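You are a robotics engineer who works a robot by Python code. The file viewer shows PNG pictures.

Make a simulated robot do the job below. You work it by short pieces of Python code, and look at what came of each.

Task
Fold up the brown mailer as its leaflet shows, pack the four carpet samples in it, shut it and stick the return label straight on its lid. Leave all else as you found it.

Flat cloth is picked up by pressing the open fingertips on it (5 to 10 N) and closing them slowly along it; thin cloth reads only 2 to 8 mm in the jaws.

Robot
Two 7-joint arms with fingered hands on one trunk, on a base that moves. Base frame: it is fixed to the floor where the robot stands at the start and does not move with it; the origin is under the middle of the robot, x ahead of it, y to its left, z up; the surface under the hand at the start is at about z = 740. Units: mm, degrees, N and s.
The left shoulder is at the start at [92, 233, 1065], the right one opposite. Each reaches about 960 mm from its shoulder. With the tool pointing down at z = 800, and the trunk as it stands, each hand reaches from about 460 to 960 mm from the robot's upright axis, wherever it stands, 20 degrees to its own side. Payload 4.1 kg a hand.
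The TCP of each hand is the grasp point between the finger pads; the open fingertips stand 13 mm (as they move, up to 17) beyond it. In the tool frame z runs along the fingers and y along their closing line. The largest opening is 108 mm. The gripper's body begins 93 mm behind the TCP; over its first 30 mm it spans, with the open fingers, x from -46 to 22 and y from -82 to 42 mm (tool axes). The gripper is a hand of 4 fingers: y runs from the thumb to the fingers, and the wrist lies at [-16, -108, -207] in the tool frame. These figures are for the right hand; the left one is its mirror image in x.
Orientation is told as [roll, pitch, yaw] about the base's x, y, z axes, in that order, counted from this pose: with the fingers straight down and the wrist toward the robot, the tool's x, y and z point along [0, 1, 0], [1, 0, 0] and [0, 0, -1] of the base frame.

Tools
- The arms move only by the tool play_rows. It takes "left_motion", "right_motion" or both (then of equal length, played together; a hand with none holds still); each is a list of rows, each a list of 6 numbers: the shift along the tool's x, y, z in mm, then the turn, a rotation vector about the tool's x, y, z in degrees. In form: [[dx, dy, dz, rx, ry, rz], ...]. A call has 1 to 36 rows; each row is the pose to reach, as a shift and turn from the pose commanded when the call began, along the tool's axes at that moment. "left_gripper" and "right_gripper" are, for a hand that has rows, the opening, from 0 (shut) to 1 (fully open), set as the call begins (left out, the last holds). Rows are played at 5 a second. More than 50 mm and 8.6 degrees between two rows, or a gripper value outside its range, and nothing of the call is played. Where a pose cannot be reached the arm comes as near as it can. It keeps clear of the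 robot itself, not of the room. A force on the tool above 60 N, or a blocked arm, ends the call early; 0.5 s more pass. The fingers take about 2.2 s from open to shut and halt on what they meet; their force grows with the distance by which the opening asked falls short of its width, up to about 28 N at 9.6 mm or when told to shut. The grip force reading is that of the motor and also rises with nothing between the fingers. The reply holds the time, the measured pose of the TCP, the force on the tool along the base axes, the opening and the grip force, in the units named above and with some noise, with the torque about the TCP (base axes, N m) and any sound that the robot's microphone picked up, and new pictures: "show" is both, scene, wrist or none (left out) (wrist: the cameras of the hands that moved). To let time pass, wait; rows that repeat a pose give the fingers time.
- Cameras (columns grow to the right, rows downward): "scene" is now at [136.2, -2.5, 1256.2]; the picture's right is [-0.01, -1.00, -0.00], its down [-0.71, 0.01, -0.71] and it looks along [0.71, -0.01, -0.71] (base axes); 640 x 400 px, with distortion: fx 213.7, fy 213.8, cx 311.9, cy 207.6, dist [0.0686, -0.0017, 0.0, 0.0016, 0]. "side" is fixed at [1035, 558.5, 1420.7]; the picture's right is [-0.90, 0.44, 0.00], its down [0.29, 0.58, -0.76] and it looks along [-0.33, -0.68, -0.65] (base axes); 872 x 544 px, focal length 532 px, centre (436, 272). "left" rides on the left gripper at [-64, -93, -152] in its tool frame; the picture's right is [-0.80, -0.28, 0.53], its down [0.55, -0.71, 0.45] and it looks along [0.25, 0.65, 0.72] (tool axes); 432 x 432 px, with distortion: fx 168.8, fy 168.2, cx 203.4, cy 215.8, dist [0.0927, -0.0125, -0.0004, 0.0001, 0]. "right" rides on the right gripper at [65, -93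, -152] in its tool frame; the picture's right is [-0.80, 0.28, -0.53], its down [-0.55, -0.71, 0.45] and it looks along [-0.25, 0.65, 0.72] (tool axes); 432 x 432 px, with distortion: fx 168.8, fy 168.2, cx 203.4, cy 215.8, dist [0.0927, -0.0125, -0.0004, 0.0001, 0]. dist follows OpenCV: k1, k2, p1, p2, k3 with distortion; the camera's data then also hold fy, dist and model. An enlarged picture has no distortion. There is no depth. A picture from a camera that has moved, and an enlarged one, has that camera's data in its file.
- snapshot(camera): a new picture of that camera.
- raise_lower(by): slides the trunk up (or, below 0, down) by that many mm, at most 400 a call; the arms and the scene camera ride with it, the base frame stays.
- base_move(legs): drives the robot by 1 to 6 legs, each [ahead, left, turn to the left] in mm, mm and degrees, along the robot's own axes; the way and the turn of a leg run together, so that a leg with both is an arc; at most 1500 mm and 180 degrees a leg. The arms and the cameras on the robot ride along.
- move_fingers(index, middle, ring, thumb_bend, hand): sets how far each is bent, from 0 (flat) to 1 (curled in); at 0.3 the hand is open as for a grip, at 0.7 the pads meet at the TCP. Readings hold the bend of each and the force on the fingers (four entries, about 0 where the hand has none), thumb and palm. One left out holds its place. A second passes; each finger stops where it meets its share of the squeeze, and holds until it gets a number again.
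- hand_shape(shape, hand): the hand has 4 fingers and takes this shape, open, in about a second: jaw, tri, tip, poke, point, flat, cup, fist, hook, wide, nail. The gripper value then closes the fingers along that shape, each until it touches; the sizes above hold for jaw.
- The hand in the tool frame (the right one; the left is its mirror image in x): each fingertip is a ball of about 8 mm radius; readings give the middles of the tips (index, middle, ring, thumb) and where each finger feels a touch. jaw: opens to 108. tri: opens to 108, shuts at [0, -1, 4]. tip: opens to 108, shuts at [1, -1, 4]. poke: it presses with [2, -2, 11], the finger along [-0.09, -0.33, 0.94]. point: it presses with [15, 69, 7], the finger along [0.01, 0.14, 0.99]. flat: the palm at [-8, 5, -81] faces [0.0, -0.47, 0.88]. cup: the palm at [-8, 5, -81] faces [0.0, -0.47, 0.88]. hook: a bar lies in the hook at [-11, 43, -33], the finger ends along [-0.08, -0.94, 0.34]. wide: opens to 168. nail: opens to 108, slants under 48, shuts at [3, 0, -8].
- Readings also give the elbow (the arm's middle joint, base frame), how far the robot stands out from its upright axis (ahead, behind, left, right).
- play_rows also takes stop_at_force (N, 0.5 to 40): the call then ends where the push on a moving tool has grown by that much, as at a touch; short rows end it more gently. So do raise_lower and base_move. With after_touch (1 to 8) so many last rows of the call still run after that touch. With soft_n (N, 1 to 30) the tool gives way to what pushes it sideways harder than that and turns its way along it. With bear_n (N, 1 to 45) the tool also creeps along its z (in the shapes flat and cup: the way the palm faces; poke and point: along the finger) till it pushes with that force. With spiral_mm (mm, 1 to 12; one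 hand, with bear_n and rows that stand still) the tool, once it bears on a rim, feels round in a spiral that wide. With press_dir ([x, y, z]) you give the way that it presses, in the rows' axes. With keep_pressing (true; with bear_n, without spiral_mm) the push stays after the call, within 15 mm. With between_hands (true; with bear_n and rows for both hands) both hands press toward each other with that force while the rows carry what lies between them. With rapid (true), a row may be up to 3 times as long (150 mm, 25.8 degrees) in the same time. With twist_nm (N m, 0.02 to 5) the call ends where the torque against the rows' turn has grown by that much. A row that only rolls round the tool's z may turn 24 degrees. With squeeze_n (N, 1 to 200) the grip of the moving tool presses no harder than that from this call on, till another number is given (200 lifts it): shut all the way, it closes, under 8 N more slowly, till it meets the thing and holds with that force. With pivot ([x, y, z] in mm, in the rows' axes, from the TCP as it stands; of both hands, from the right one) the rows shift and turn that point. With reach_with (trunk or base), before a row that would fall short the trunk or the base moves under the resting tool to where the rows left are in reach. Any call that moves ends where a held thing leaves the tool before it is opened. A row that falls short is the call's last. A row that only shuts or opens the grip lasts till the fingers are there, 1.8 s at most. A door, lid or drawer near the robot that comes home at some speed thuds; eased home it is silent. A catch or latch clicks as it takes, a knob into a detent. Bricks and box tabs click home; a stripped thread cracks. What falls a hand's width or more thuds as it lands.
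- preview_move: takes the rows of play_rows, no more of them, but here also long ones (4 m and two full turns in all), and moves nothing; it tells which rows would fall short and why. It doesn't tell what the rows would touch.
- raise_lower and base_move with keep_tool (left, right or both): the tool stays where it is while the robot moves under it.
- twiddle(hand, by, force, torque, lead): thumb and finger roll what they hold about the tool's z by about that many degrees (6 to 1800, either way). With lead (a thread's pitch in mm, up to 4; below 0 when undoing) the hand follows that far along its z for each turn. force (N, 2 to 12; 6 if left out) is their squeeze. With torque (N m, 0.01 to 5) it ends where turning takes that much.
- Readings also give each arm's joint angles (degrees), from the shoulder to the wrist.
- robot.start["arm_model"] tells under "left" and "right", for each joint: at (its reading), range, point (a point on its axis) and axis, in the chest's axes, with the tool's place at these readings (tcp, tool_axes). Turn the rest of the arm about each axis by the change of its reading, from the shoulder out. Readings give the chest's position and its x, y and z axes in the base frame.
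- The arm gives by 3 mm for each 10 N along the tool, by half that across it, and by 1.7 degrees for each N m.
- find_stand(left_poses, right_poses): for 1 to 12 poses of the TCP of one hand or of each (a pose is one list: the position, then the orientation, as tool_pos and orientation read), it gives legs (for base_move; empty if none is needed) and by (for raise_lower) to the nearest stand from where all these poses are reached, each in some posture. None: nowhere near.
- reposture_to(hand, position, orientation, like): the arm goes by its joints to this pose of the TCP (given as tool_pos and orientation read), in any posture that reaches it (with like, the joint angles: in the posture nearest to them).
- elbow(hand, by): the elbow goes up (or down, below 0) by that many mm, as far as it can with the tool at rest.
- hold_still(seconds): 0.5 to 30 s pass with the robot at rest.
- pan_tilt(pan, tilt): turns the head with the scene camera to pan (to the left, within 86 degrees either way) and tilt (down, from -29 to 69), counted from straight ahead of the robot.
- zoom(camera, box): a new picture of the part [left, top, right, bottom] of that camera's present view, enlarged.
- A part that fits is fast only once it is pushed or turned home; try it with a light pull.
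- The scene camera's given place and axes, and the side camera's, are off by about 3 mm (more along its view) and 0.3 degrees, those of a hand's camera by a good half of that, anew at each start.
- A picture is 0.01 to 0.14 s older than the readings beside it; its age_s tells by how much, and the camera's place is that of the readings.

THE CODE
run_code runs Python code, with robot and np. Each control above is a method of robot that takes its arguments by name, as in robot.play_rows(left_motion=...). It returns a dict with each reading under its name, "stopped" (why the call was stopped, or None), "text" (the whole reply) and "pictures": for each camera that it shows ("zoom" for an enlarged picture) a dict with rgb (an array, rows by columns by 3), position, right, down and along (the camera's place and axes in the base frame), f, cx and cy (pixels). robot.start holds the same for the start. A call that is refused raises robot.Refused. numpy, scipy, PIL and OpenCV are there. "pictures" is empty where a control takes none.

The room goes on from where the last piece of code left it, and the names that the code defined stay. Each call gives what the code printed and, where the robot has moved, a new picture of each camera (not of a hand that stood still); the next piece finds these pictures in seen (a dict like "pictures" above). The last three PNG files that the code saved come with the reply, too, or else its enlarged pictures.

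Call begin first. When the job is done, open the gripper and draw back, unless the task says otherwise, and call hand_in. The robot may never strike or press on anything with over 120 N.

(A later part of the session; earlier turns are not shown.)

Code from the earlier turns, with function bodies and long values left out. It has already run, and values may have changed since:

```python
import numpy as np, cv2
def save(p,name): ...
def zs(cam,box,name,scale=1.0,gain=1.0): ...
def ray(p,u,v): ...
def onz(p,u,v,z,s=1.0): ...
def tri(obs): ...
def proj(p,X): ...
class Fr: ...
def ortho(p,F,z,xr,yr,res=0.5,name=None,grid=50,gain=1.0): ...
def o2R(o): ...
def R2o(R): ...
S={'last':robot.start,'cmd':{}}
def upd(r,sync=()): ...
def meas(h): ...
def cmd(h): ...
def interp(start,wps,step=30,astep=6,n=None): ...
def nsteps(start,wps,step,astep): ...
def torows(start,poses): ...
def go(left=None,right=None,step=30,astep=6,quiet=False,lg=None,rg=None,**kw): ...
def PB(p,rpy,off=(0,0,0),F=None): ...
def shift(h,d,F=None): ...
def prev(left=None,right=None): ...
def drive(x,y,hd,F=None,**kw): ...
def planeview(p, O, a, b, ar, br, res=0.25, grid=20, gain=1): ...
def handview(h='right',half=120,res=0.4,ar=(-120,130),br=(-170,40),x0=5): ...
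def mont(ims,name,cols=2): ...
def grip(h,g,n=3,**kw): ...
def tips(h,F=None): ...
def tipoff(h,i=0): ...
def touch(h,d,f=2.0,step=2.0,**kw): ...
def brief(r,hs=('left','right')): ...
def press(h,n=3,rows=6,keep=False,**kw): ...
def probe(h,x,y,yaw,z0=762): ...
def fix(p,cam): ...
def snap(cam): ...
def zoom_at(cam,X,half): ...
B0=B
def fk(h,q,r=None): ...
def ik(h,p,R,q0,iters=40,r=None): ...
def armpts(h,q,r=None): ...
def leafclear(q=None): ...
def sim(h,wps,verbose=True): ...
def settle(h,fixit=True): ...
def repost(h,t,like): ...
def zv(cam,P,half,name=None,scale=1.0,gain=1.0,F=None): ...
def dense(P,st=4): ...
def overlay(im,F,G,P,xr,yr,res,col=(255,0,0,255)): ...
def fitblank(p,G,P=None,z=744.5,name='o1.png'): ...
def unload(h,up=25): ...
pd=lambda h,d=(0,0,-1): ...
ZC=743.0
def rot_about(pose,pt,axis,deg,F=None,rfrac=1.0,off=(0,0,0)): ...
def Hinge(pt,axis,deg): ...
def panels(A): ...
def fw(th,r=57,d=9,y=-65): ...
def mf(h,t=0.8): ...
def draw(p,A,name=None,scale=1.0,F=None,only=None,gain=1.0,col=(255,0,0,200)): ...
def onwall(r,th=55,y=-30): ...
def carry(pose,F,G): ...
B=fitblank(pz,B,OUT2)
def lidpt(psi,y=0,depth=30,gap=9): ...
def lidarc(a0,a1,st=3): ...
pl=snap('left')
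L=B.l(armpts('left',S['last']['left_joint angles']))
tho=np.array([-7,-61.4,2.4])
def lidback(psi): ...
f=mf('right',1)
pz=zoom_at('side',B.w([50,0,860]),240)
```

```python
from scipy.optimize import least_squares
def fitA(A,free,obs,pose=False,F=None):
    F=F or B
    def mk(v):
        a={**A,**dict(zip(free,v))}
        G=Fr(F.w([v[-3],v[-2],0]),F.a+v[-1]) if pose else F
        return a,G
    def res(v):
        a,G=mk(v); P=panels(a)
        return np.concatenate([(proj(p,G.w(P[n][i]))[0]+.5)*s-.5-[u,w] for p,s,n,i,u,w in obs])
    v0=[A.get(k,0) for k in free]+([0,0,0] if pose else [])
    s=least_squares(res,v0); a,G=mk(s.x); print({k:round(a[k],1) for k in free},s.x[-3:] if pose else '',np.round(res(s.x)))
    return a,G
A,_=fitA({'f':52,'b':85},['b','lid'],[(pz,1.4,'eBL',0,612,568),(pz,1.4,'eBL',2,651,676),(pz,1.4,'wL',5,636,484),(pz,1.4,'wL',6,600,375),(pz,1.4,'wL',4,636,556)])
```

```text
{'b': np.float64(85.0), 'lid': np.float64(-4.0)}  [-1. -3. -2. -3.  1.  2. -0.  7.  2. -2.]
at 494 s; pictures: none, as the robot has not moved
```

```python
settle('right',False)
go(right=lidarc(80,121),quiet=True); f=mf('right',1.5)
go(right=lidarc(121,80),quiet=True); go(right=shift('right',[0,0,70]),quiet=True); upd(robot.hold_still(seconds=1))
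pz=zoom_at('side',B.w([50,0,860]),240); draw(pz,{'f':52,'b':90,'lid':-3},'b.png',1.4)
```

```text
at 505 s; pictures: scene, right, side, b.png
```

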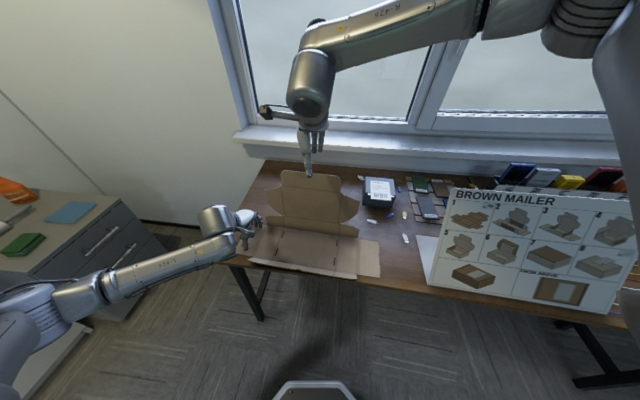

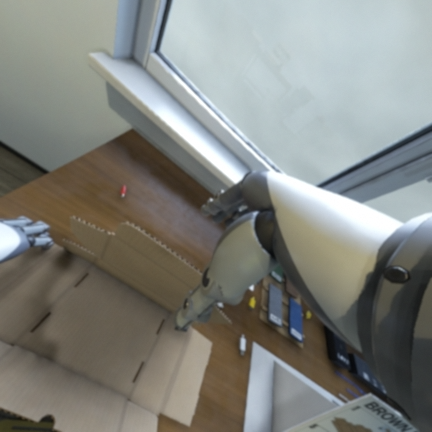

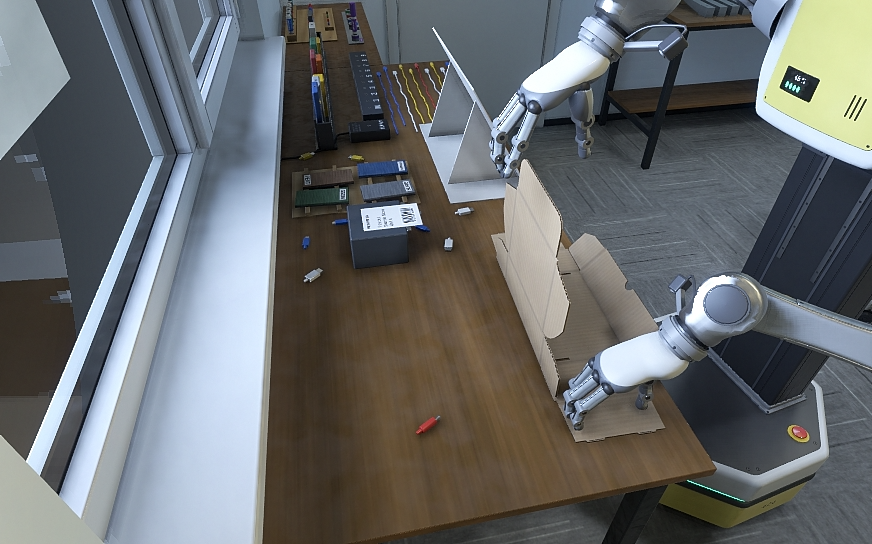

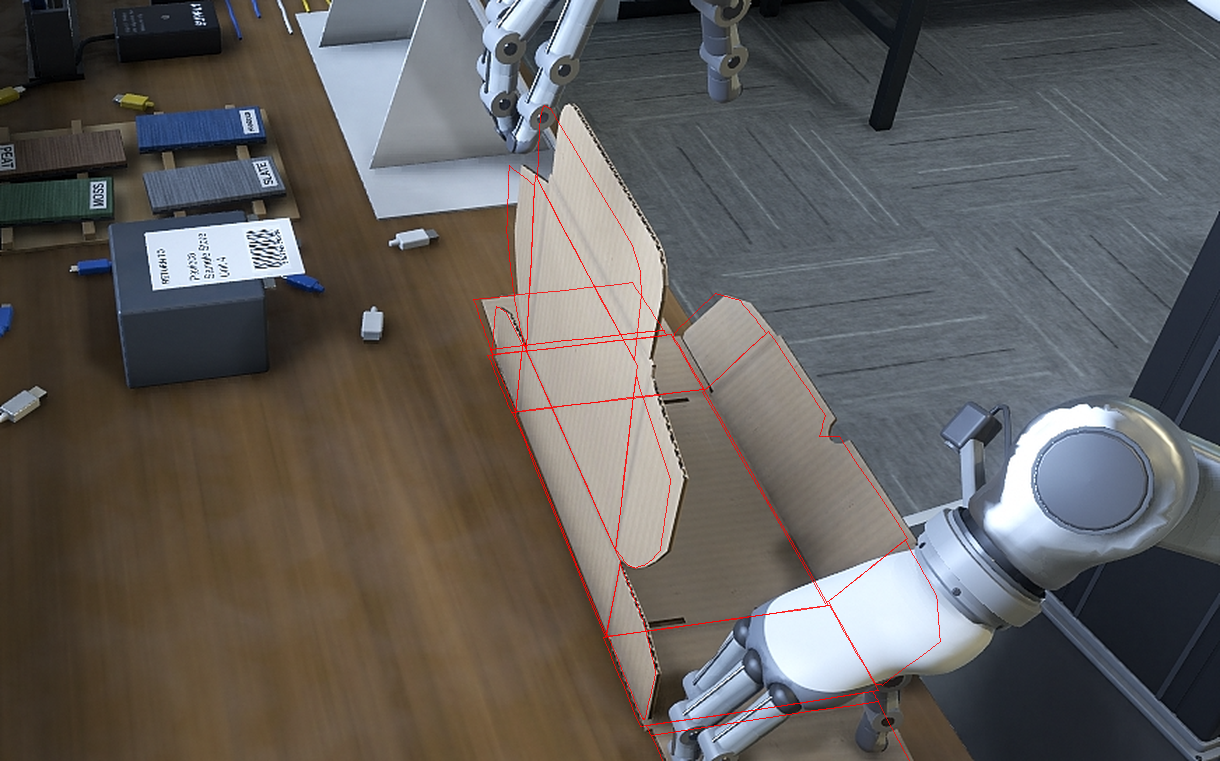

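```python
go(right=[shift('right',[-60,-60,10]),PB([-120,-200,1000],[0,0,10])],quiet=True)
upd(robot.hand_shape(shape='point',hand='right'))
unload('left',40); grip('left',1,5)
wl=[PB([-30,205,860],[0,0,-10]),PB([-40,100,860],[0,-1,-80]),PB([-12,0,830],[0,-1,-85]),PB([-12,0,790],[0,-1,-85])]
sim('left',wl); go(left=wl,quiet=True); settle('left')
po=tipoff('right'); print(po)
go(left=PB([-12,0,758],[0,-1,-85]),quiet=True)
r=press('left',22,12,keep=True,press_dir=pd('left')); brief(r,['left']); print(tips('left'))
wr=[PB([-175,-20,850],[0,-32,8],po),PB(fw(48,47,16,y=-2),[0,-32,8],po)]; sim('right',wr); print(prev(right=wr))
```

```text
sim left q [ 58  41 -69 104  86 -52 -30] err 0.0 0.0 leaf 999
[14.6 68.2  0.2]
left B [-10.8   0.5 754.2] rpyB [  0.4  -1.7 -85.5] F [-3.4  4.6 20.3] w 102.7 ff [0.0, 13.0, 0.0, 0.0, 7.8, 0.0] q [ 54  39 -68 100  84 -51 -35]
[[-14.5 -62.1 752.4]
 [  3.8 -61.6 752.2]
 [ 22.3 -59.2 755.9]
 [ -7.8  61.5 751.5]]
sim right q [  94  -20 -133  107 -138  107   -9] err 79.9 13.3 leaf 324
right hand would fall short: row 1, 2 (row 1: joint 4 at its end (1 is at the shoulder); short by 265.0 mm and 32.0 degrees; another posture of the arm reaches the last pose; with reach_with the robot looks for a place from which the rows are in reach)
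right fingertips at the last pose, as now bent (base frame): [[426.0, 83.0, 766.0], [327.0, 71.0, 778.0], [318.0, 56.0, 782.0], [382.0, 85.0, 773.0]]
at 523 s; pictures: scene, right, left, side
```

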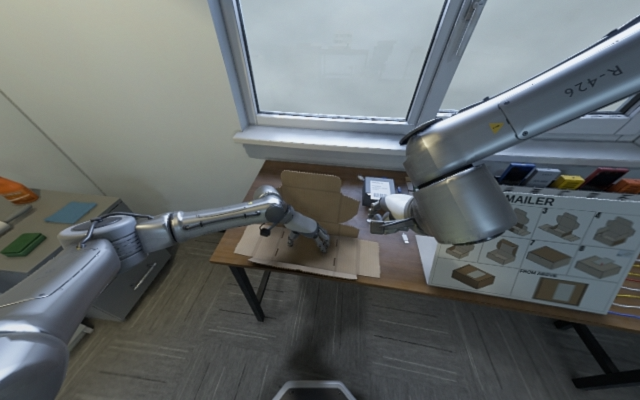

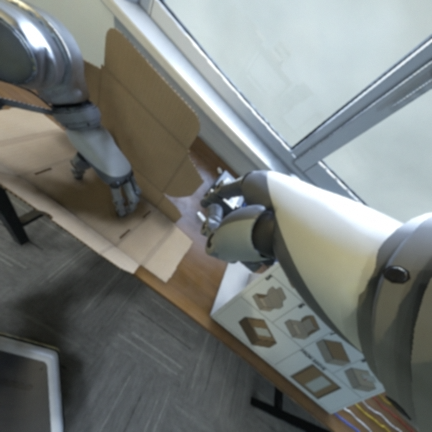

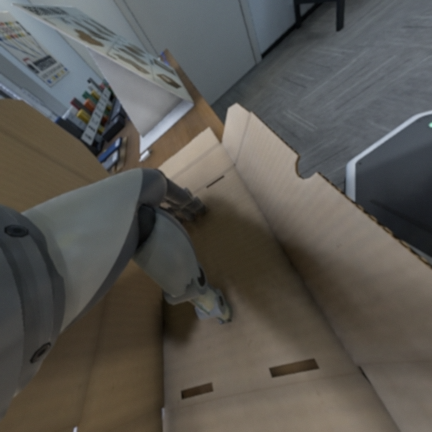

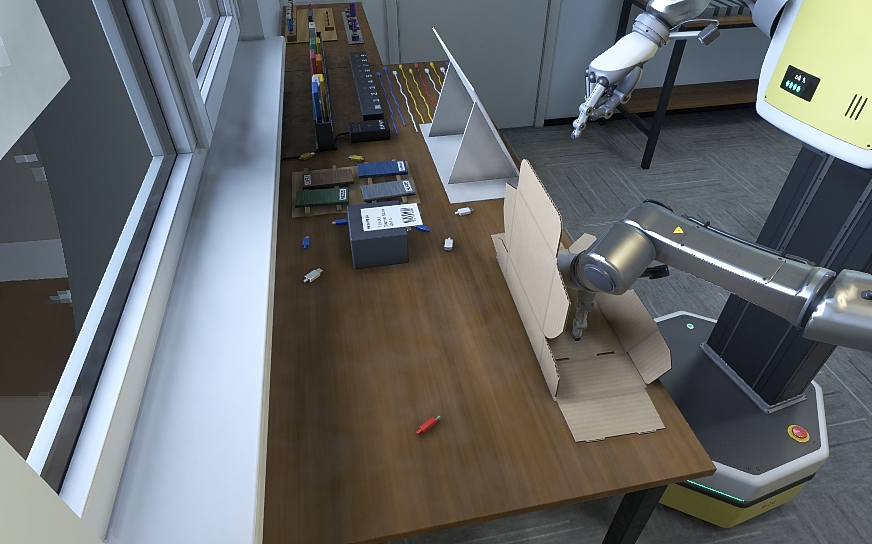

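```python
for yaw,pt in ((30,-32),(40,-35),(50,-38),(60,-40)):
    wr=[PB([-160,-50,830],[0,pt,yaw],po),PB(fw(48,47,18,y=-2),[0,pt,yaw],po),PB(fw(90,47,9,y=-2),[0,pt+10,yaw],po)]; sim('right',wr); print(yaw,pt,prev(right=wr).split('\n')[0])
```

```text
sim right q [ 106   -9 -139  124 -160   91   -9] err 134.2 23.4 leaf 277
30 -32 right hand would fall short: row 1, 2, 3 (row 1: joint 4 at its end (1 is at the shoulder); short by 244.0 mm and 37.0 degrees; another posture of the arm reaches the last pose; with reach_with the robot looks for a place from which the rows are in reach)
sim right q [  98   16 -113  120 -146   77  -59] err 134.4 33.1 leaf 296
40 -35 right hand would fall short: row 1, 2, 3 (row 1: joint 4 at its end (1 is at the shoulder); short by 241.0 mm and 45.0 degrees; another posture of the arm reaches the last pose; with reach_with the robot looks for a place from which the rows are in reach)
sim right q [  69   50  -87  119 -149   42 -109] err 156.2 29.6 leaf 194
50 -38 right hand would fall short: row 1, 2, 3 (row 1: joint 4 at its end (1 is at the shoulder); short by 241.0 mm and 55.0 degrees; another posture of the arm reaches the last pose; with reach_with the robot looks for a place from which the rows are in reach)
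sim right q [  17   44  -47  116 -152   25 -165] err 40.6 6.7 leaf 190
60 -40 right hand would fall short: row 1, 2, 3 (row 1: joint 4 at its end (1 is at the shoulder); short by 238.0 mm and 62.0 degrees; another posture of the arm reaches the last pose; with reach_with the robot looks for a place from which the rows are in reach)
at 523 s; pictures: scene, side
```

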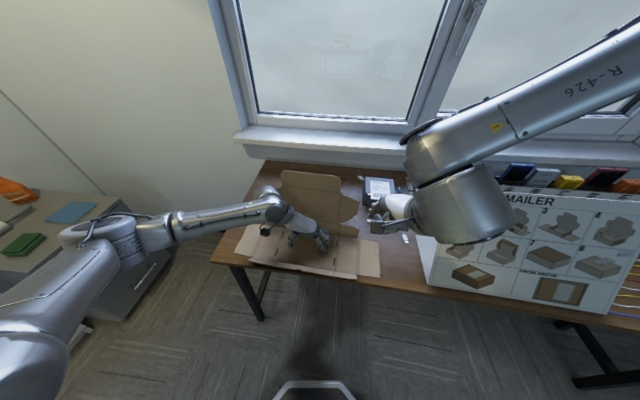

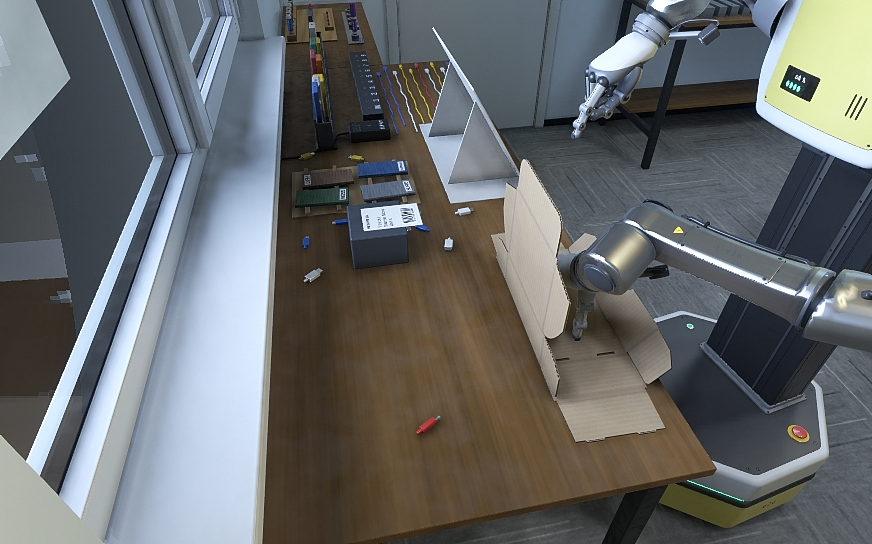

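```python
print(S['last']['right_joint angles'])
for yaw,pt in ((25,-30),(40,-33),(55,-38)):
    wr=[PB([-110,-170,850],[0,0,15],po),PB([-150,-60,820],[0,-10,yaw],po),PB([-150,-20,790],[0,-20,yaw],po),PB(fw(48,47,18,y=-2),[0,pt,yaw],po),PB(fw(90,47,9,y=-2),[0,pt+10,yaw],po)]; sim('right',wr); print(yaw,pt,prev(right=wr).split('\n')[0])
```

```text
[118.1, 63.2, -108.2, 144.3, -118.0, 68.5, -66.7]
sim right q [ 109  -11 -137  123 -153   87   -7] err 75.1 3.4 leaf 257
25 -30 right hand would fall short: row 1, 2, 3, 4 (row 1: joint 4 at its end (1 is at the shoulder); short by 154.0 mm and 5.0 degrees; another posture of the arm reaches the last pose; with reach_with the robot looks for a place from which the rows are in reach)
sim right q [  77   43  -89  119 -139   59 -104] err 157.4 36.4 leaf 208
40 -33 right hand would fall short: row 1, 2, 3, 4, 5 (row 1: joint 4 at its end (1 is at the shoulder); short by 154.0 mm and 5.0 degrees; another posture of the arm reaches the last pose; with reach_with the robot looks for a place from which the rows are in reach)
sim right q [  10   38  -39  119 -155   34 -168] err 75.1 7.6 leaf 205
55 -38 right hand would fall short: row 1, 2, 3, 4, 5 (row 1: joint 4 at its end (1 is at the shoulder); short by 154.0 mm and 5.0 degrees; another posture of the arm reaches the last pose; with reach_with the robot looks for a place from which the rows are in reach)
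at 523 s; pictures: scene, side
```

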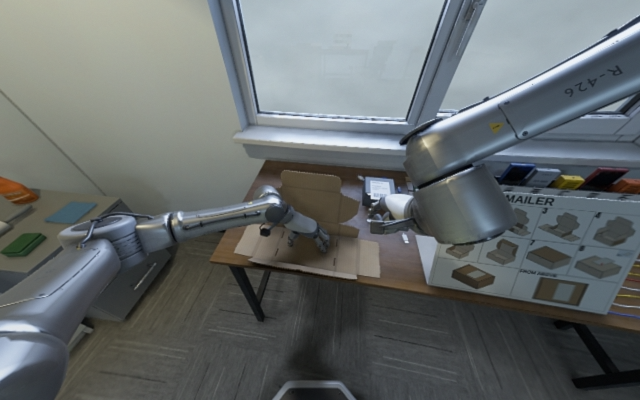

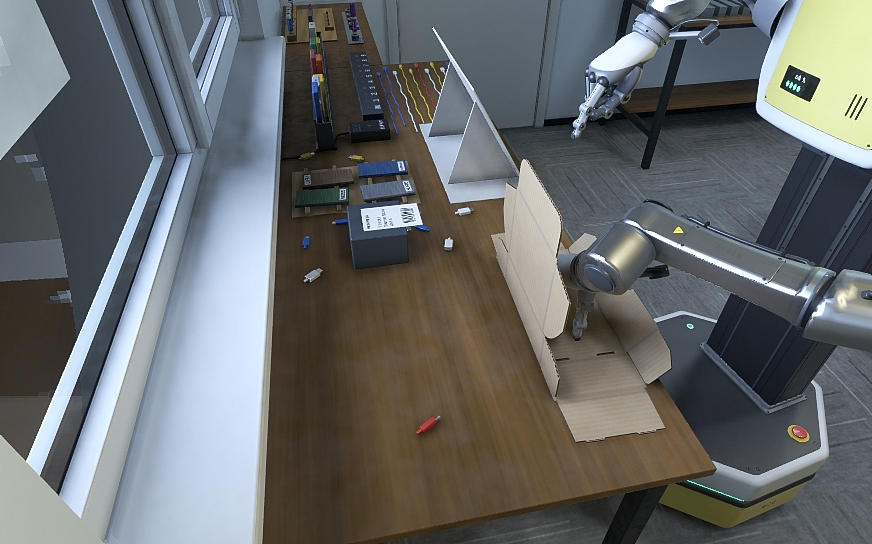

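```python
unload('left',20)
r=robot.base_move(legs=[[-110,0,0]],keep_tool='both'); upd(r,('left','right')); brief(r); rx,ry,rh=r['robot x, y, heading']; print(B0.l([rx,ry,0]),rh-B0.a)
for yaw,pt in ((10,-32),(25,-32),(40,-33)):
    wr=[PB([-110,-170,850],[0,0,15],po),PB([-150,-60,820],[0,-10,yaw],po),PB([-150,-20,790],[0,-20,yaw],po),PB(fw(48,47,18,y=-2),[0,pt,yaw],po),PB(fw(90,47,9,y=-2),[0,pt+10,yaw],po)]; sim('right',wr); print(yaw,pt,prev(right=wr).split('\n')[0])
```

```text
left B [ -8.6  -0.2 765. ] rpyB [ -0.2  -0.9 -85.4] F [0.1 0.8 0.7] w 105.1 ff [0.0, 0.0, 0.0, 0.0, 0.1, 0.1] q [ 61  29 -63  73  96 -60 -53]
right B [-116.1 -201.1  998.5] rpyB [0.  0.1 9.7] F [ 0.3 -0.3  0.1] w 0.0 ff [0.0, 0.0, 0.1, 0.0, 0.0, 0.1] q [ 117   63 -113  125 -114   57  -84]
[-712.7 -240.6    0. ] 15.4
sim right q [  93   12 -117  108 -154   88  -40] err 0.1 0.0 leaf 286
10 -32 every row is in reach
sim right q [ 109   -4 -142  112 -159   73  -12] err 0.2 0.0 leaf 286
25 -32 every row is in reach
sim right q [  14   23  -28  111 -160   51 -169] err 13.6 5.9 leaf 251
40 -33 right hand would fall short: row 3, 4, 5 (row 3: joint 5, 7 at its end (1 is at the shoulder); short by 20.0 mm and 3.0 degrees; another posture of the arm reaches the last pose; with reach_with the robot looks for a place from which the rows are in reach)
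at 528 s; pictures: scene, left, side
```

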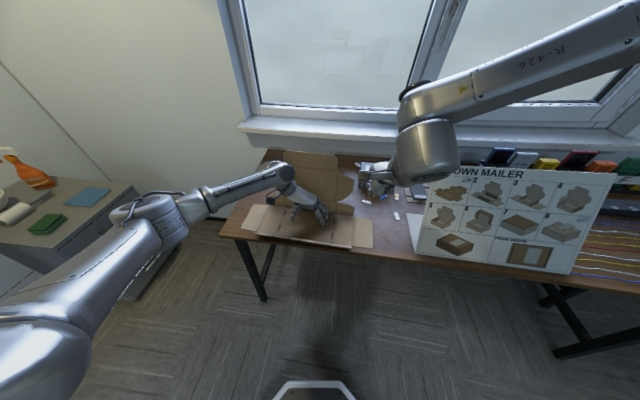

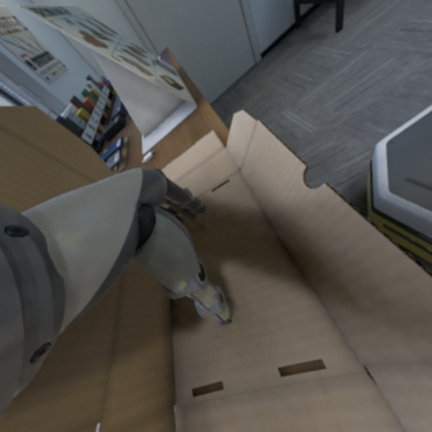

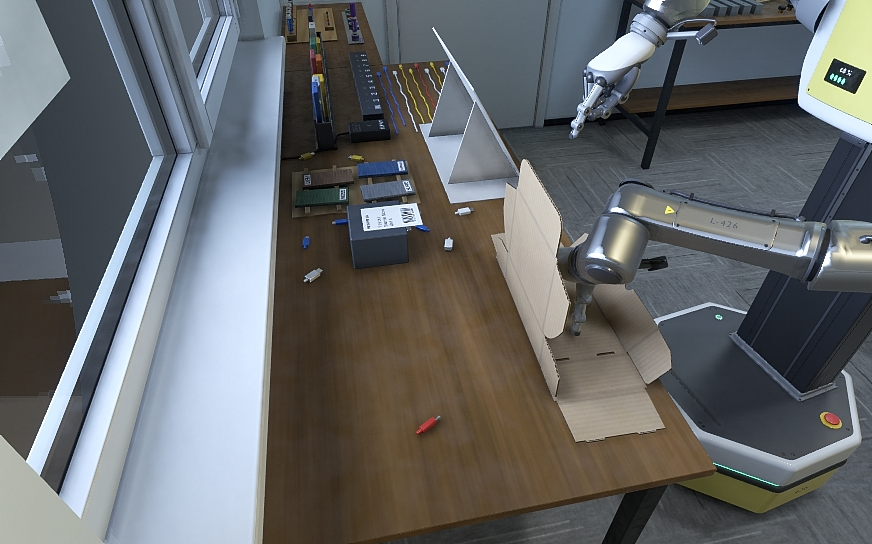

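```python
go(left=PB([-12,0,758],[0,-1,-85]),quiet=True)
r=press('left',24,12,keep=True,press_dir=pd('left')); brief(r,['left'])
wr=[PB([-110,-170,850],[0,0,12],po),PB([-155,-60,820],[0,-10,10],po),PB([-155,-20,790],[0,-25,10],po)]
go(right=wr,quiet=True); settle('right'); go(right=PB(fw(48,47,18,y=-16),[0,-32,10],po),step=10)
def fwarc(a0,a1): return [PB(fw(a,48,9.5,y=-16),[0,np.interp(a,[52,100],[-32,-20]),10],po) for a in np.linspace(a0,a1,int(abs(a1-a0)/4)+2)[1:]]
for a0,a1 in ((48,80),(80,100),(100,118)):
    go(right=fwarc(a0,a1),quiet=True); f=mf('right'); print(a1,np.round(f,2),tips('right')[0],S['last']['right_finger forces'][0])
pl=snap('left'); draw(pl,{'f':118,'b':91},'a.png',2)
go(right=fwarc(118,72),quiet=True); upd(robot.hold_still(seconds=1))
pl=snap('left'); draw(pl,{'f':90,'b':91},'b.png',2)
pz=zoom_at('side',B.w([0,0,800]),200); draw(pz,{'f':90,'b':91},'c.png',1.4)
```

```text
left B [-10.8  -0.9 752.8] rpyB [  0.9  -2.  -85. ] F [-5.4  4.  23.7] w 105.8 ff [0.0, 16.2, 0.0, 0.0, 7.6, 0.0] q [ 60  28 -62  72  96 -58 -54]
right B [-174.7  -40.2  729.3] rpyB [ -0.1 -32.   10.1] F [ 0.2 -0.2  0.1] w 0.0 ff [0.0, 0.1, 0.0, 0.1, 0.1, 0.0] q [  84    5 -122  107 -164  104  -35]
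80 [-3.4 -0.3 -2.1] [-91.6 -15.3 789.7] 3.8
100 [-3.9  0.2 -0.4] [-78.2 -14.8 792.4] 3.7
118 [-4.  -0.1  0.6] [-62.5 -15.  790.5] 3.7
at 549 s; pictures: scene, right, left, side, a.png, b.png, c.png
```

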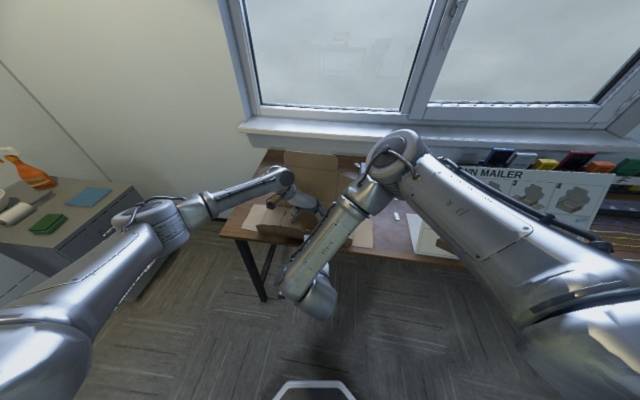

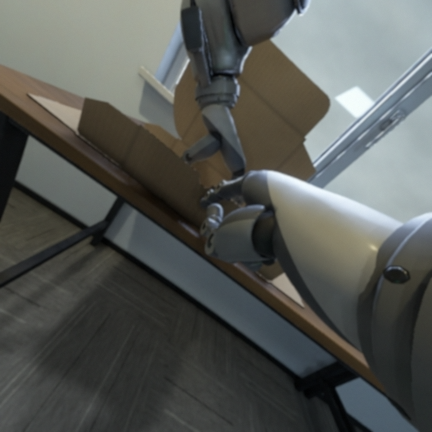

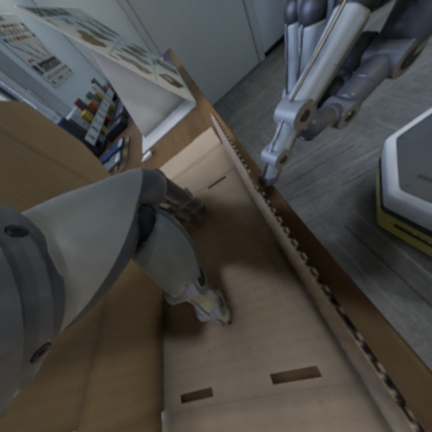

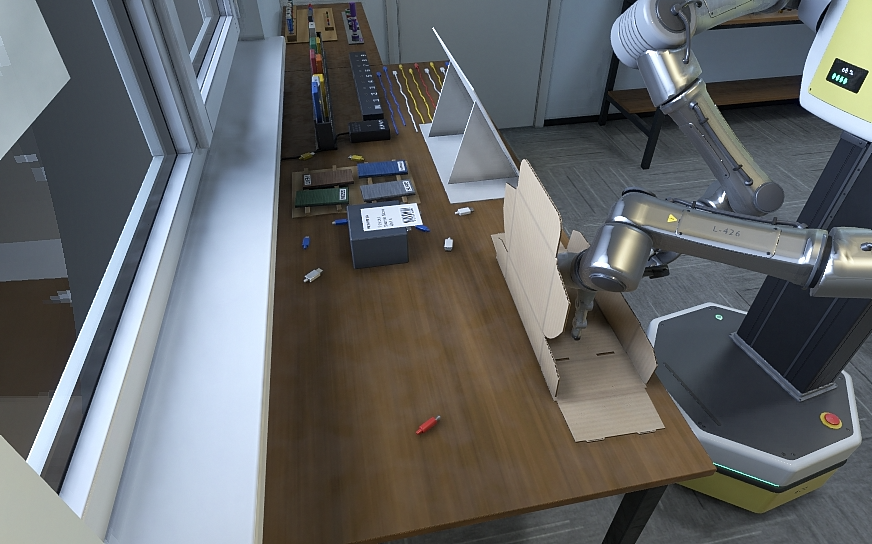

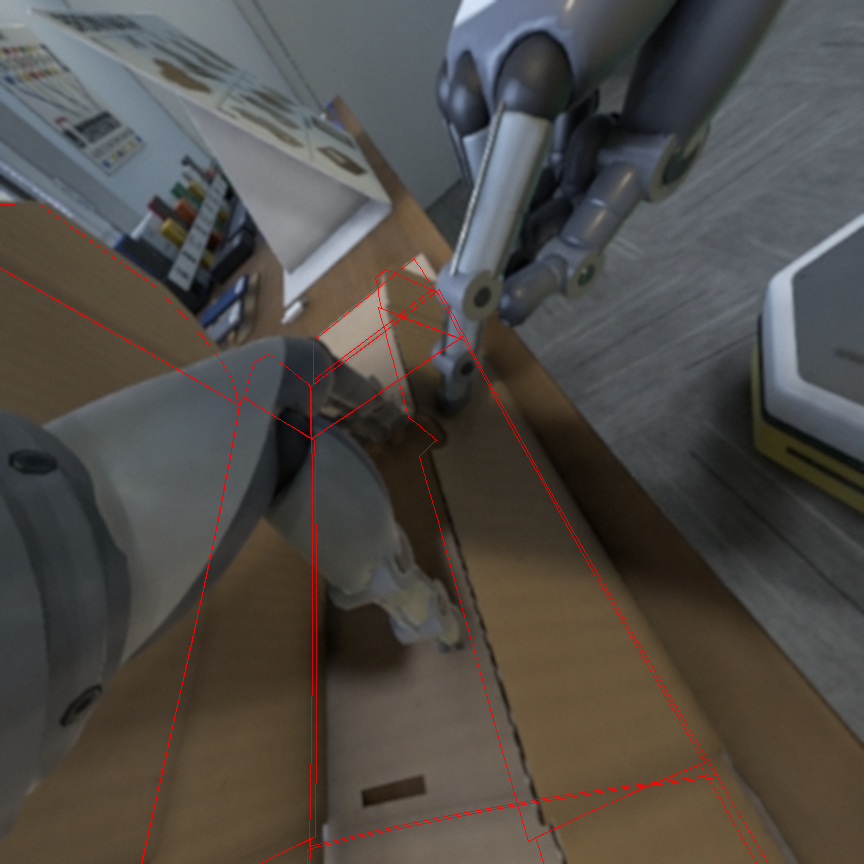

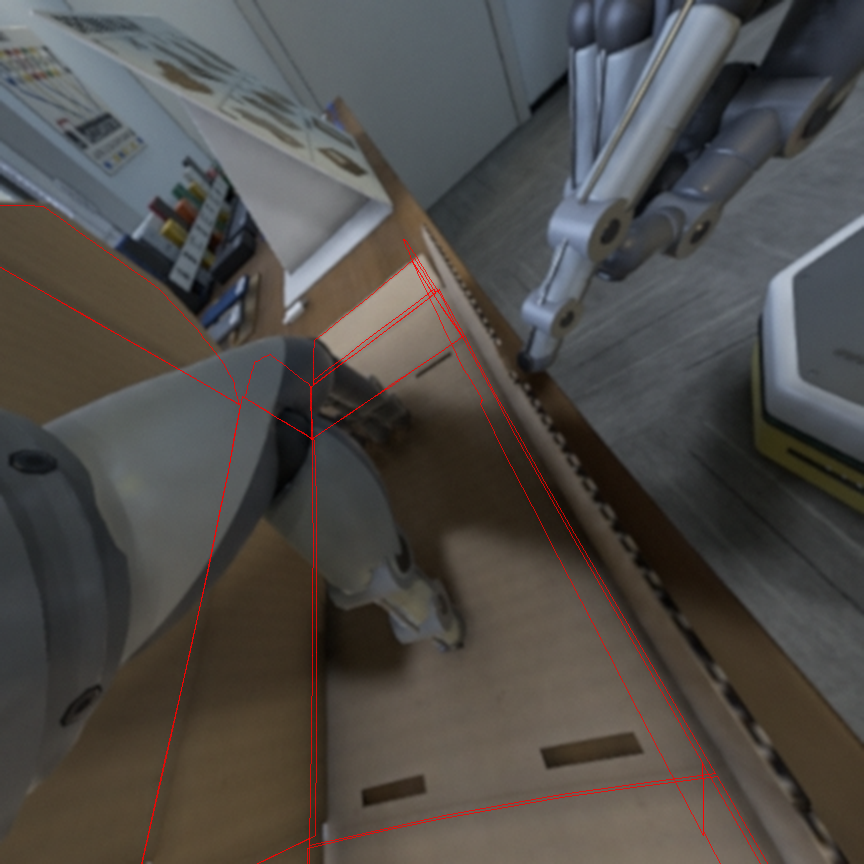

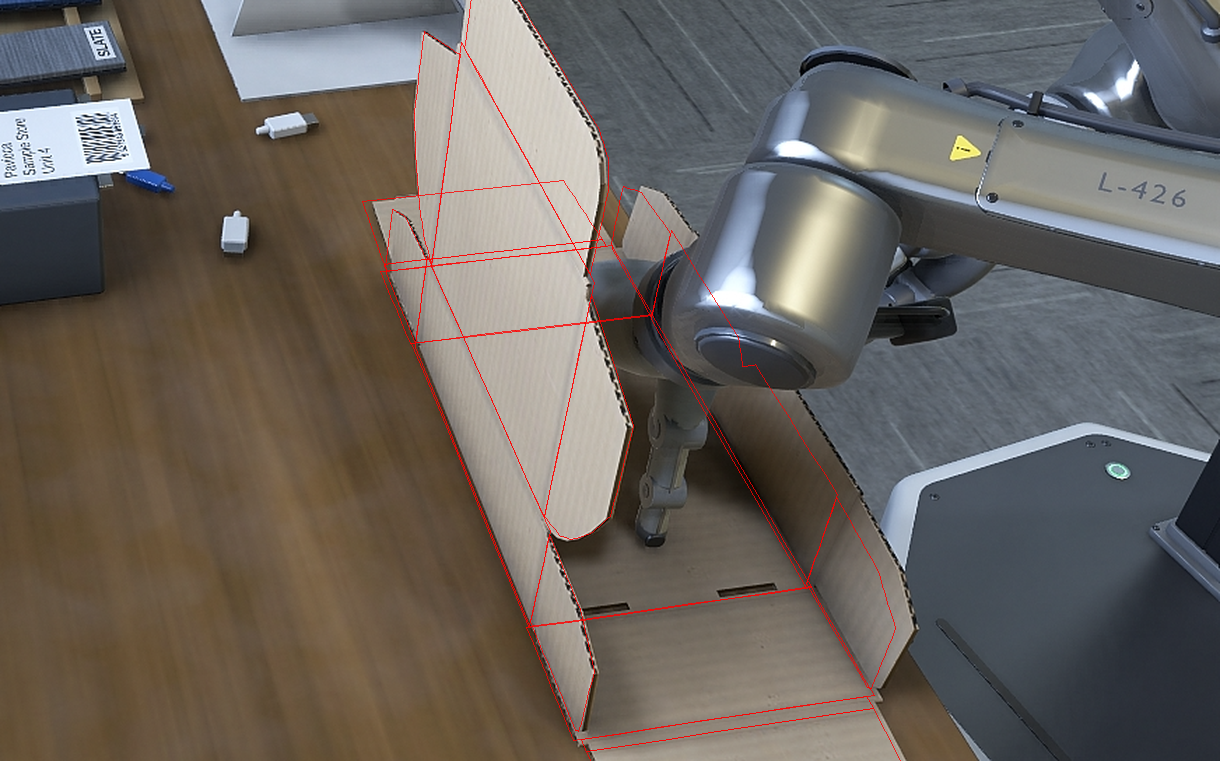

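```python
A,G=fitA({'f':85,'b':91},['f'],[(pz,1.4,'eFL',0,862,497),(pz,1.4,'eFL',1,905,573),(pz,1.4,'eFL',2,916,629),(pz,1.4,'eFL',3,884,688),(pz,1.4,'sL',1,880,698),(pz,1.4,'sL',2,583,743),(pz,1.4,'iR',2,371,201),(pz,1.4,'eFR',2,640,187)],pose=True)
```

```text
{'f': np.float64(82.6)} [-4.   1.8 -0.1] [-0.  1. -2. -3.  2.  1. -2.  2.  3. -1. -1. -1. -1.  1.  1. -0.]
at 549 s; pictures: none, as the robot has not moved
```

```python
B=Fr(B.w([-3.3,1,0]),B.a)
go(right=fwarc(76,125),quiet=True); f=mf('right',1.5); print(np.round(f,2),tips('right')[0])
go(right=fwarc(125,72),quiet=True); go(right=[PB([-150,-60,830],[0,-10,10],po),PB([-120,-190,850],[0,0,10],po)],quiet=True)
pl=snap('left'); draw(pl,{'f':90,'b':91},'b.png',2)
pz=zoom_at('side',B.w([0,0,800]),200); draw(pz,{'f':90,'b':91},'c.png',1.4)
```

```text
[-3.   0.1  1.1] [-57.3 -16.2 789.7]
at 560 s; pictures: scene, right, side, b.png, c.png
```

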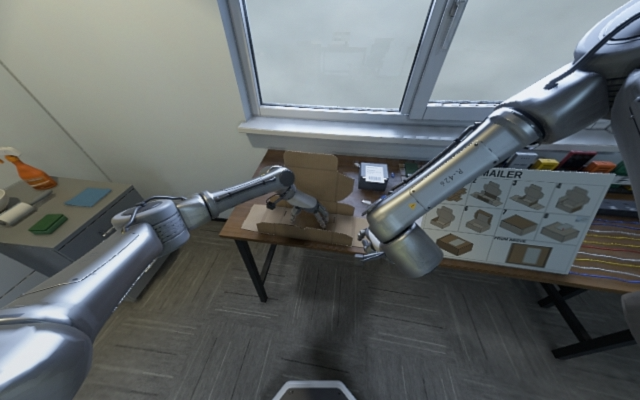

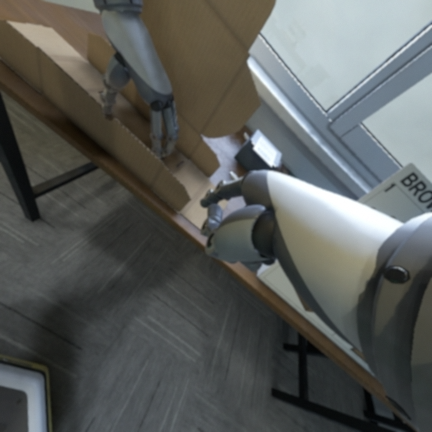

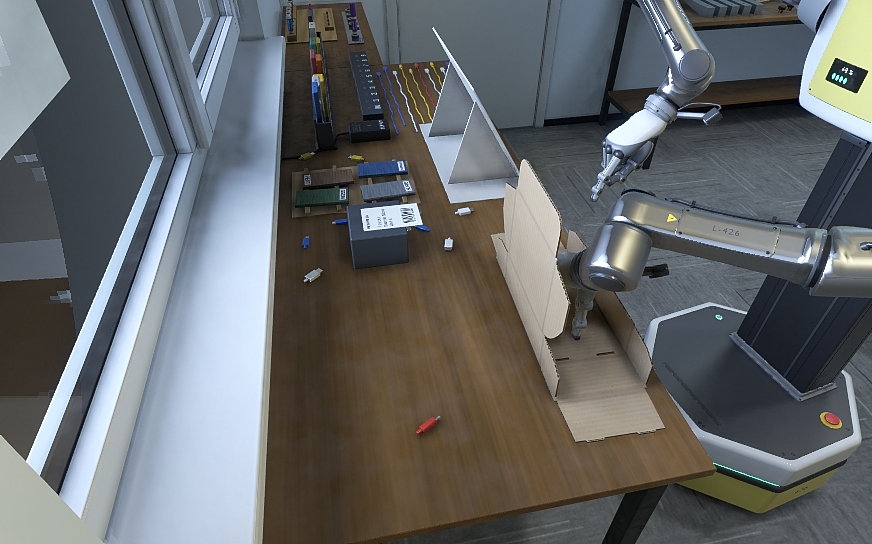

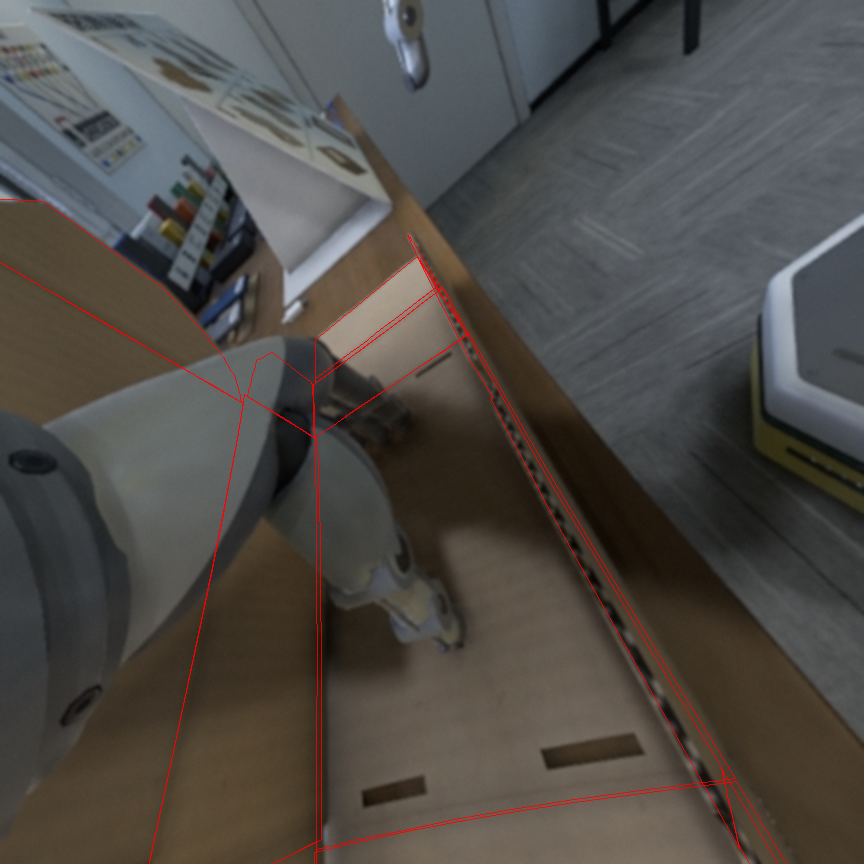

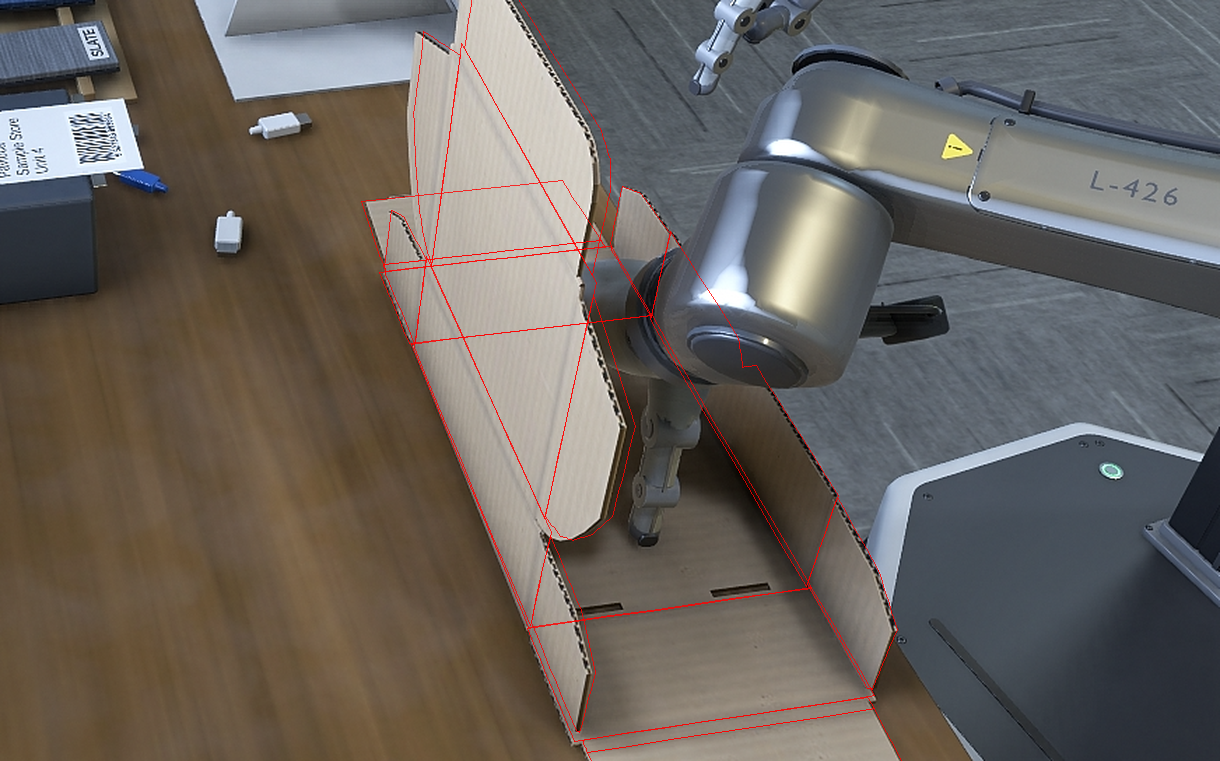

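```python
from matplotlib.path import Path as MPath
```

```text
Traceback (most recent call last):
  File "code66", line 1, in <module>
    from matplotlib.path import Path as MPath
ModuleNotFoundError: No module named 'matplotlib'
at 560 s; pictures: none, as the robot has not moved
```

```python
MCP={'i':(11,33,-86),'m':(-11,36,-86),'r':(-33,33,-90),'t':(8,-33,-106)}
curl={'m':[(-11,33,-32),(-11,2,-34),(-10,-5,-52)],'r':[(-31,30,-40),(-28,2,-42),(-27,-8,-60)]}
SH={'jaw':{'i':[(10,46.5,-39),(10,55.5,-13),(9.5,61.5,3.4)],'m':[(-11,66.5,-44),(-10,68.5,-13),(-10,62,3.7)],'r':[(-31,62,-46),(-29,66,-17),(-28,61.5,0)],'t':[(2,-43.5,-55),(-3,-55.5,-19),(-7,-61,2.4)]},
'jaw5':{'i':[(10,47,-38),(10,43,-10),(8.6,34,4.3)],'m':[(-11,58,-37),(-11,48,-8),(-11,34,4.5)],'r':[(-31,52,-41),(-28,45,-13),(-27,35,0)],'t':[(3,-46,-55),(-1,-43,-18),(-2.5,-35,3)]},
'jaw0':{'i':[(10,20,-37),(9,13,-11),(8,7,4)],'m':[(-11,33,-33),(-11,17,-7),(-10,7,3.5)],'r':[(-31,28,-38),(-29,16,-12),(-28,7,0)],'t':[(5,-29,-53),(3,-16,-17),(1,-9,3)]},
'point':{'i':[(13,56.5,-45),(14,65.5,-18),(14.6,68.2,0.2)],**curl,'t':[(12,-19.5,-54),(11,11.5,-33),(10,36,-29)]},
'poke':{'i':[(6,18,-37),(4,8,-13),(3,0,3)],**curl,'t':[(8,-46,-55),(8,-20,-28),(6,-3,-43)]},
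'tip':{'i':[(5,46.5,-39),(2,55.5,-13),(0,61,3)],**curl,'t':[(2,-43.5,-55),(-3,-54,-19),(-7,-59,3)]},
'tip0':{'i':[(6,20,-37),(4,12,-11),(2,7,4)],**curl,'t':[(5,-29,-53),(3,-16,-17),(1,-8,3)]},
'nail':{'i':[(5,57,-42),(2,47,-16),(0,30,-8.5)],**curl,'t':[(2,-45,-54),(0,-53,-18),(-1,-32,-8.7)]},
'flat':{'i':[(12,70,-56),(13,90,-38),(13,102,-23)],'m':[(-12,74,-55),(-12,97,-34),(-12,113,-19)],'r':[(-34,68,-58),(-35,88,-38),(-35,103,-23)],'t':[(13,4,-67),(13,32,-42),(14,53,-30)]}}
def shape_at(sh):
    if isinstance(sh,tuple):
        n,g=sh
        if n=='jaw': a,b,t=(('jaw0','jaw5',g/0.5) if g<0.5 else ('jaw5','jaw',(g-0.5)/0.5))
        else: a,b,t='tip0','tip',g
        return {k:np.array(SH[a][k])*(1-t)+np.array(SH[b][k])*t for k in 'imrt'}
    return SH[sh]
def spheres(h,sh):
    D=shape_at(sh); out=[]
    def cap(n,a,b,r0,r1,k=4):
        for t in np.linspace(0,1,k): out.append((n,*(np.array(a,float)*(1-t)+np.array(b,float)*t),r0*(1-t)+r1*t))
    for k in 'imr':
        cap(k+'1',MCP[k],D[k][0],10,9,5); cap(k+'2',D[k][0],D[k][1],9,8); cap(k+'3',D[k][1],D[k][2],8,7.5,3)
        cap('palm',np.array(MCP[k])+[0,-10,-8],(-16+0.5*(MCP[k][0]+11),-50,-128),14,20,6)
    cap('t1',MCP['t'],D['t'][0],14,13,5); cap('t2',D['t'][0],D['t'][1],10,9); cap('t3',D['t'][1],D['t'][2],9,7.5,3)
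    cap('wrist',(-16,-60,-143),(-16,-85,-176),34,40,3); cap('wrist',(-16,-108,-207),(-16,-141,-251),50,62,3)
    cap('cam',(20,-85,-165),(55,-95,-160),10,12,3); cap('cam',(65,-97,-158),(72,-103,-166),22,22,2)
    N=[o[0] for o in out]; X=np.array([o[1:] for o in out])
    if h=='left': X[:,0]*=-1
    return N,X[:,:3],X[:,3]
def polydist(X,Q):
    n=np.zeros(3)
    for a,b in zip(Q,np.roll(Q,-1,0)): n+=np.cross(a-Q[0],b-Q[0])
    n/=np.linalg.norm(n); u=Q[1]-Q[0]; u/=np.linalg.norm(u); v=np.cross(n,u)
    q=np.c_[(Q-Q[0])@u,(Q-Q[0])@v].astype(np.float32); x=np.c_[(X-Q[0])@u,(X-Q[0])@v]; hgt=(X-Q[0])@n
    a=q[None];b=np.roll(q,-1,0)[None];p=x[:,None]
    t=np.clip(((p-a)*(b-a)).sum(2)/((b-a)**2).sum(2),0,1); de=np.linalg.norm(p-a-t[...,None]*(b-a),axis=2).min(1)
    cr=((a[...,1]>p[...,1])!=(b[...,1]>p[...,1]))&(p[...,0]<(b[...,0]-a[...,0])*(p[...,1]-a[...,1])/(b[...,1]-a[...,1]+1e-9)+a[...,0])
    de[cr.sum(1)%2==1]=0
    return np.hypot(de,hgt)
def clear(h,sh,seq,lim=8,F=None,other=None):
    F=F or B
    N,X,r=spheres(h,sh); res={}
    for k,(pose,A) in enumerate(seq):
        Y=F.l(pose[0]+X@pose[1].T)
        D={n:polydist(Y,Q)-r-1.2 for n,Q in panels(A).items()}; D['table']=Y[:,2]-741-r
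        if other is not None:
            oh='left' if h=='right' else 'right'; N2,X2,r2=spheres(oh,other[0]); op=other[1] if len(other)>1 else cmd(oh); Y2=F.l(op[0]+X2@op[1].T)
            D['otherhand']=(np.linalg.norm(Y[:,None]-Y2[None],axis=2)-r2[None]).min(1)-r
        for n,d in D.items():
            for i in np.where(d<lim)[0]:
                key=(n,N[i])
                if key not in res or d[i]<res[key][0]: res[key]=(round(float(d[i])),k)
    print('  clear:',', '.join(f'{a}/{b}:{v[0]}@{v[1]}' for (a,b),v in sorted(res.items())))
def earpt(fb,s,beta,r=52,d=9.5,z=25):
    m=np.radians(beta); sx=1 if fb=='F' else -1; x0=-75 if fb=='F' else 74
    return [x0+sx*(r*np.sin(m)-d*np.cos(m)),s*(106+r*np.cos(m)+d*np.sin(m)),ZC+z]
A={'f':90,'b':90}
hl=PB([-10,38,755],[0,-1,-85])
bs=np.r_[0:123:8,122]
def earBR(b,d=9.5): return PB(earpt('B',-1,b,r=np.interp(b,[0,40],[57,52]),d=d),[np.interp(b,[0,90],[25,10]),0,np.interp(b,[0,90],[25,60])],po)
def earFR(b,d=9.5): return PB(earpt('F',-1,b,d=d),[0,0,np.interp(b,[0,90],[15,62])],po)
clear('right','point',[(earBR(b),{**A,'eBR':b}) for b in bs],other=('jaw',hl))
clear('right','point',[(earFR(b),{**A,'eFR':b,'eBR':92}) for b in bs],other=('jaw',hl))
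sim('right',[earBR(b) for b in bs]); sim('right',[earFR(b) for b in bs])
clear('left','jaw',[(hl,{**A,'eFR':122,'eBR':122})])
```

```text
clear: eBR/i2:2@0, eBR/i3:2@0, wR/palm:2@16, wR/r1:1@16
  clear: eFR/i2:4@16, eFR/i3:2@0
sim right q [  96   36 -133   78 -160  -15  -77] err 0.3 0.0 leaf 73
sim right q [  99   39 -131   95 -160    5  -86] err 0.5 0.1 leaf 147
  clear: base/i3:-1@0, base/m3:-1@0, base/r3:3@0, base/t3:-2@0, sL/t3:3@0, table/i3:4@0, table/m3:4@0, table/r3:8@0, table/t3:3@0
at 560 s; pictures: none, as the robot has not moved
```

```python
unload('left',30)
wl=[PB([-20,10,850],[0,0,-85]),PB([-60,230,880],[0,0,-55]),PB([-70,330,900],[0,0,-45])]; sim('left',wl); go(left=wl,quiet=True)
upd(robot.hand_shape(shape='jaw',hand='right')); grip('right',0.3,8)
wr=[PB([-75,-32,860],[0,0,0]),PB([-75,-32,790],[0,0,0])]; sim('right',wr)
go(right=wr[0],quiet=True); settle('right'); go(right=wr[1],step=12,quiet=True)
r=grip('right',0,10,squeeze_n=14); brief(r,['right']); print(r['right_fingertips'])
Bn=Fr(B0.w([-122,50,0]),B0.a+5.3); t=carry(cmd('right'),B,Bn); sim('right',t); print(prev(right=t))
```

```text
sim left q [ 52  70 -51  95  99 -54 -28] err 0.5 0.1 leaf 999
sim right q [  98   21 -115   91 -123   59  -61] err 0.0 0.0 leaf 299
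right B [-75.  -32.7 788.6] rpyB [ 0.1 -0.3  0.1] F [-1.   0.   0.7] w 0.0 ff [5.8, 6.5, 1.8, 0.0, 14.0, 0.1] q [  98   22 -114   92 -124   60  -60]
[[8.1, 7.0, 4.0], [-8.8, 6.6, 3.4], [-27.7, 5.2, 0.3], [0.7, -6.9, 3.4]]
sim right q [  99    9 -110   83 -118   65  -61] err 0.0 0.0 leaf 366
every row is in reach
right fingertips at the last pose, as now bent (base frame): [[443.0, 159.0, 785.0], [438.0, 143.0, 785.0], [432.0, 125.0, 789.0], [428.0, 156.0, 786.0]]
at 580 s; pictures: scene, right, left, side
```

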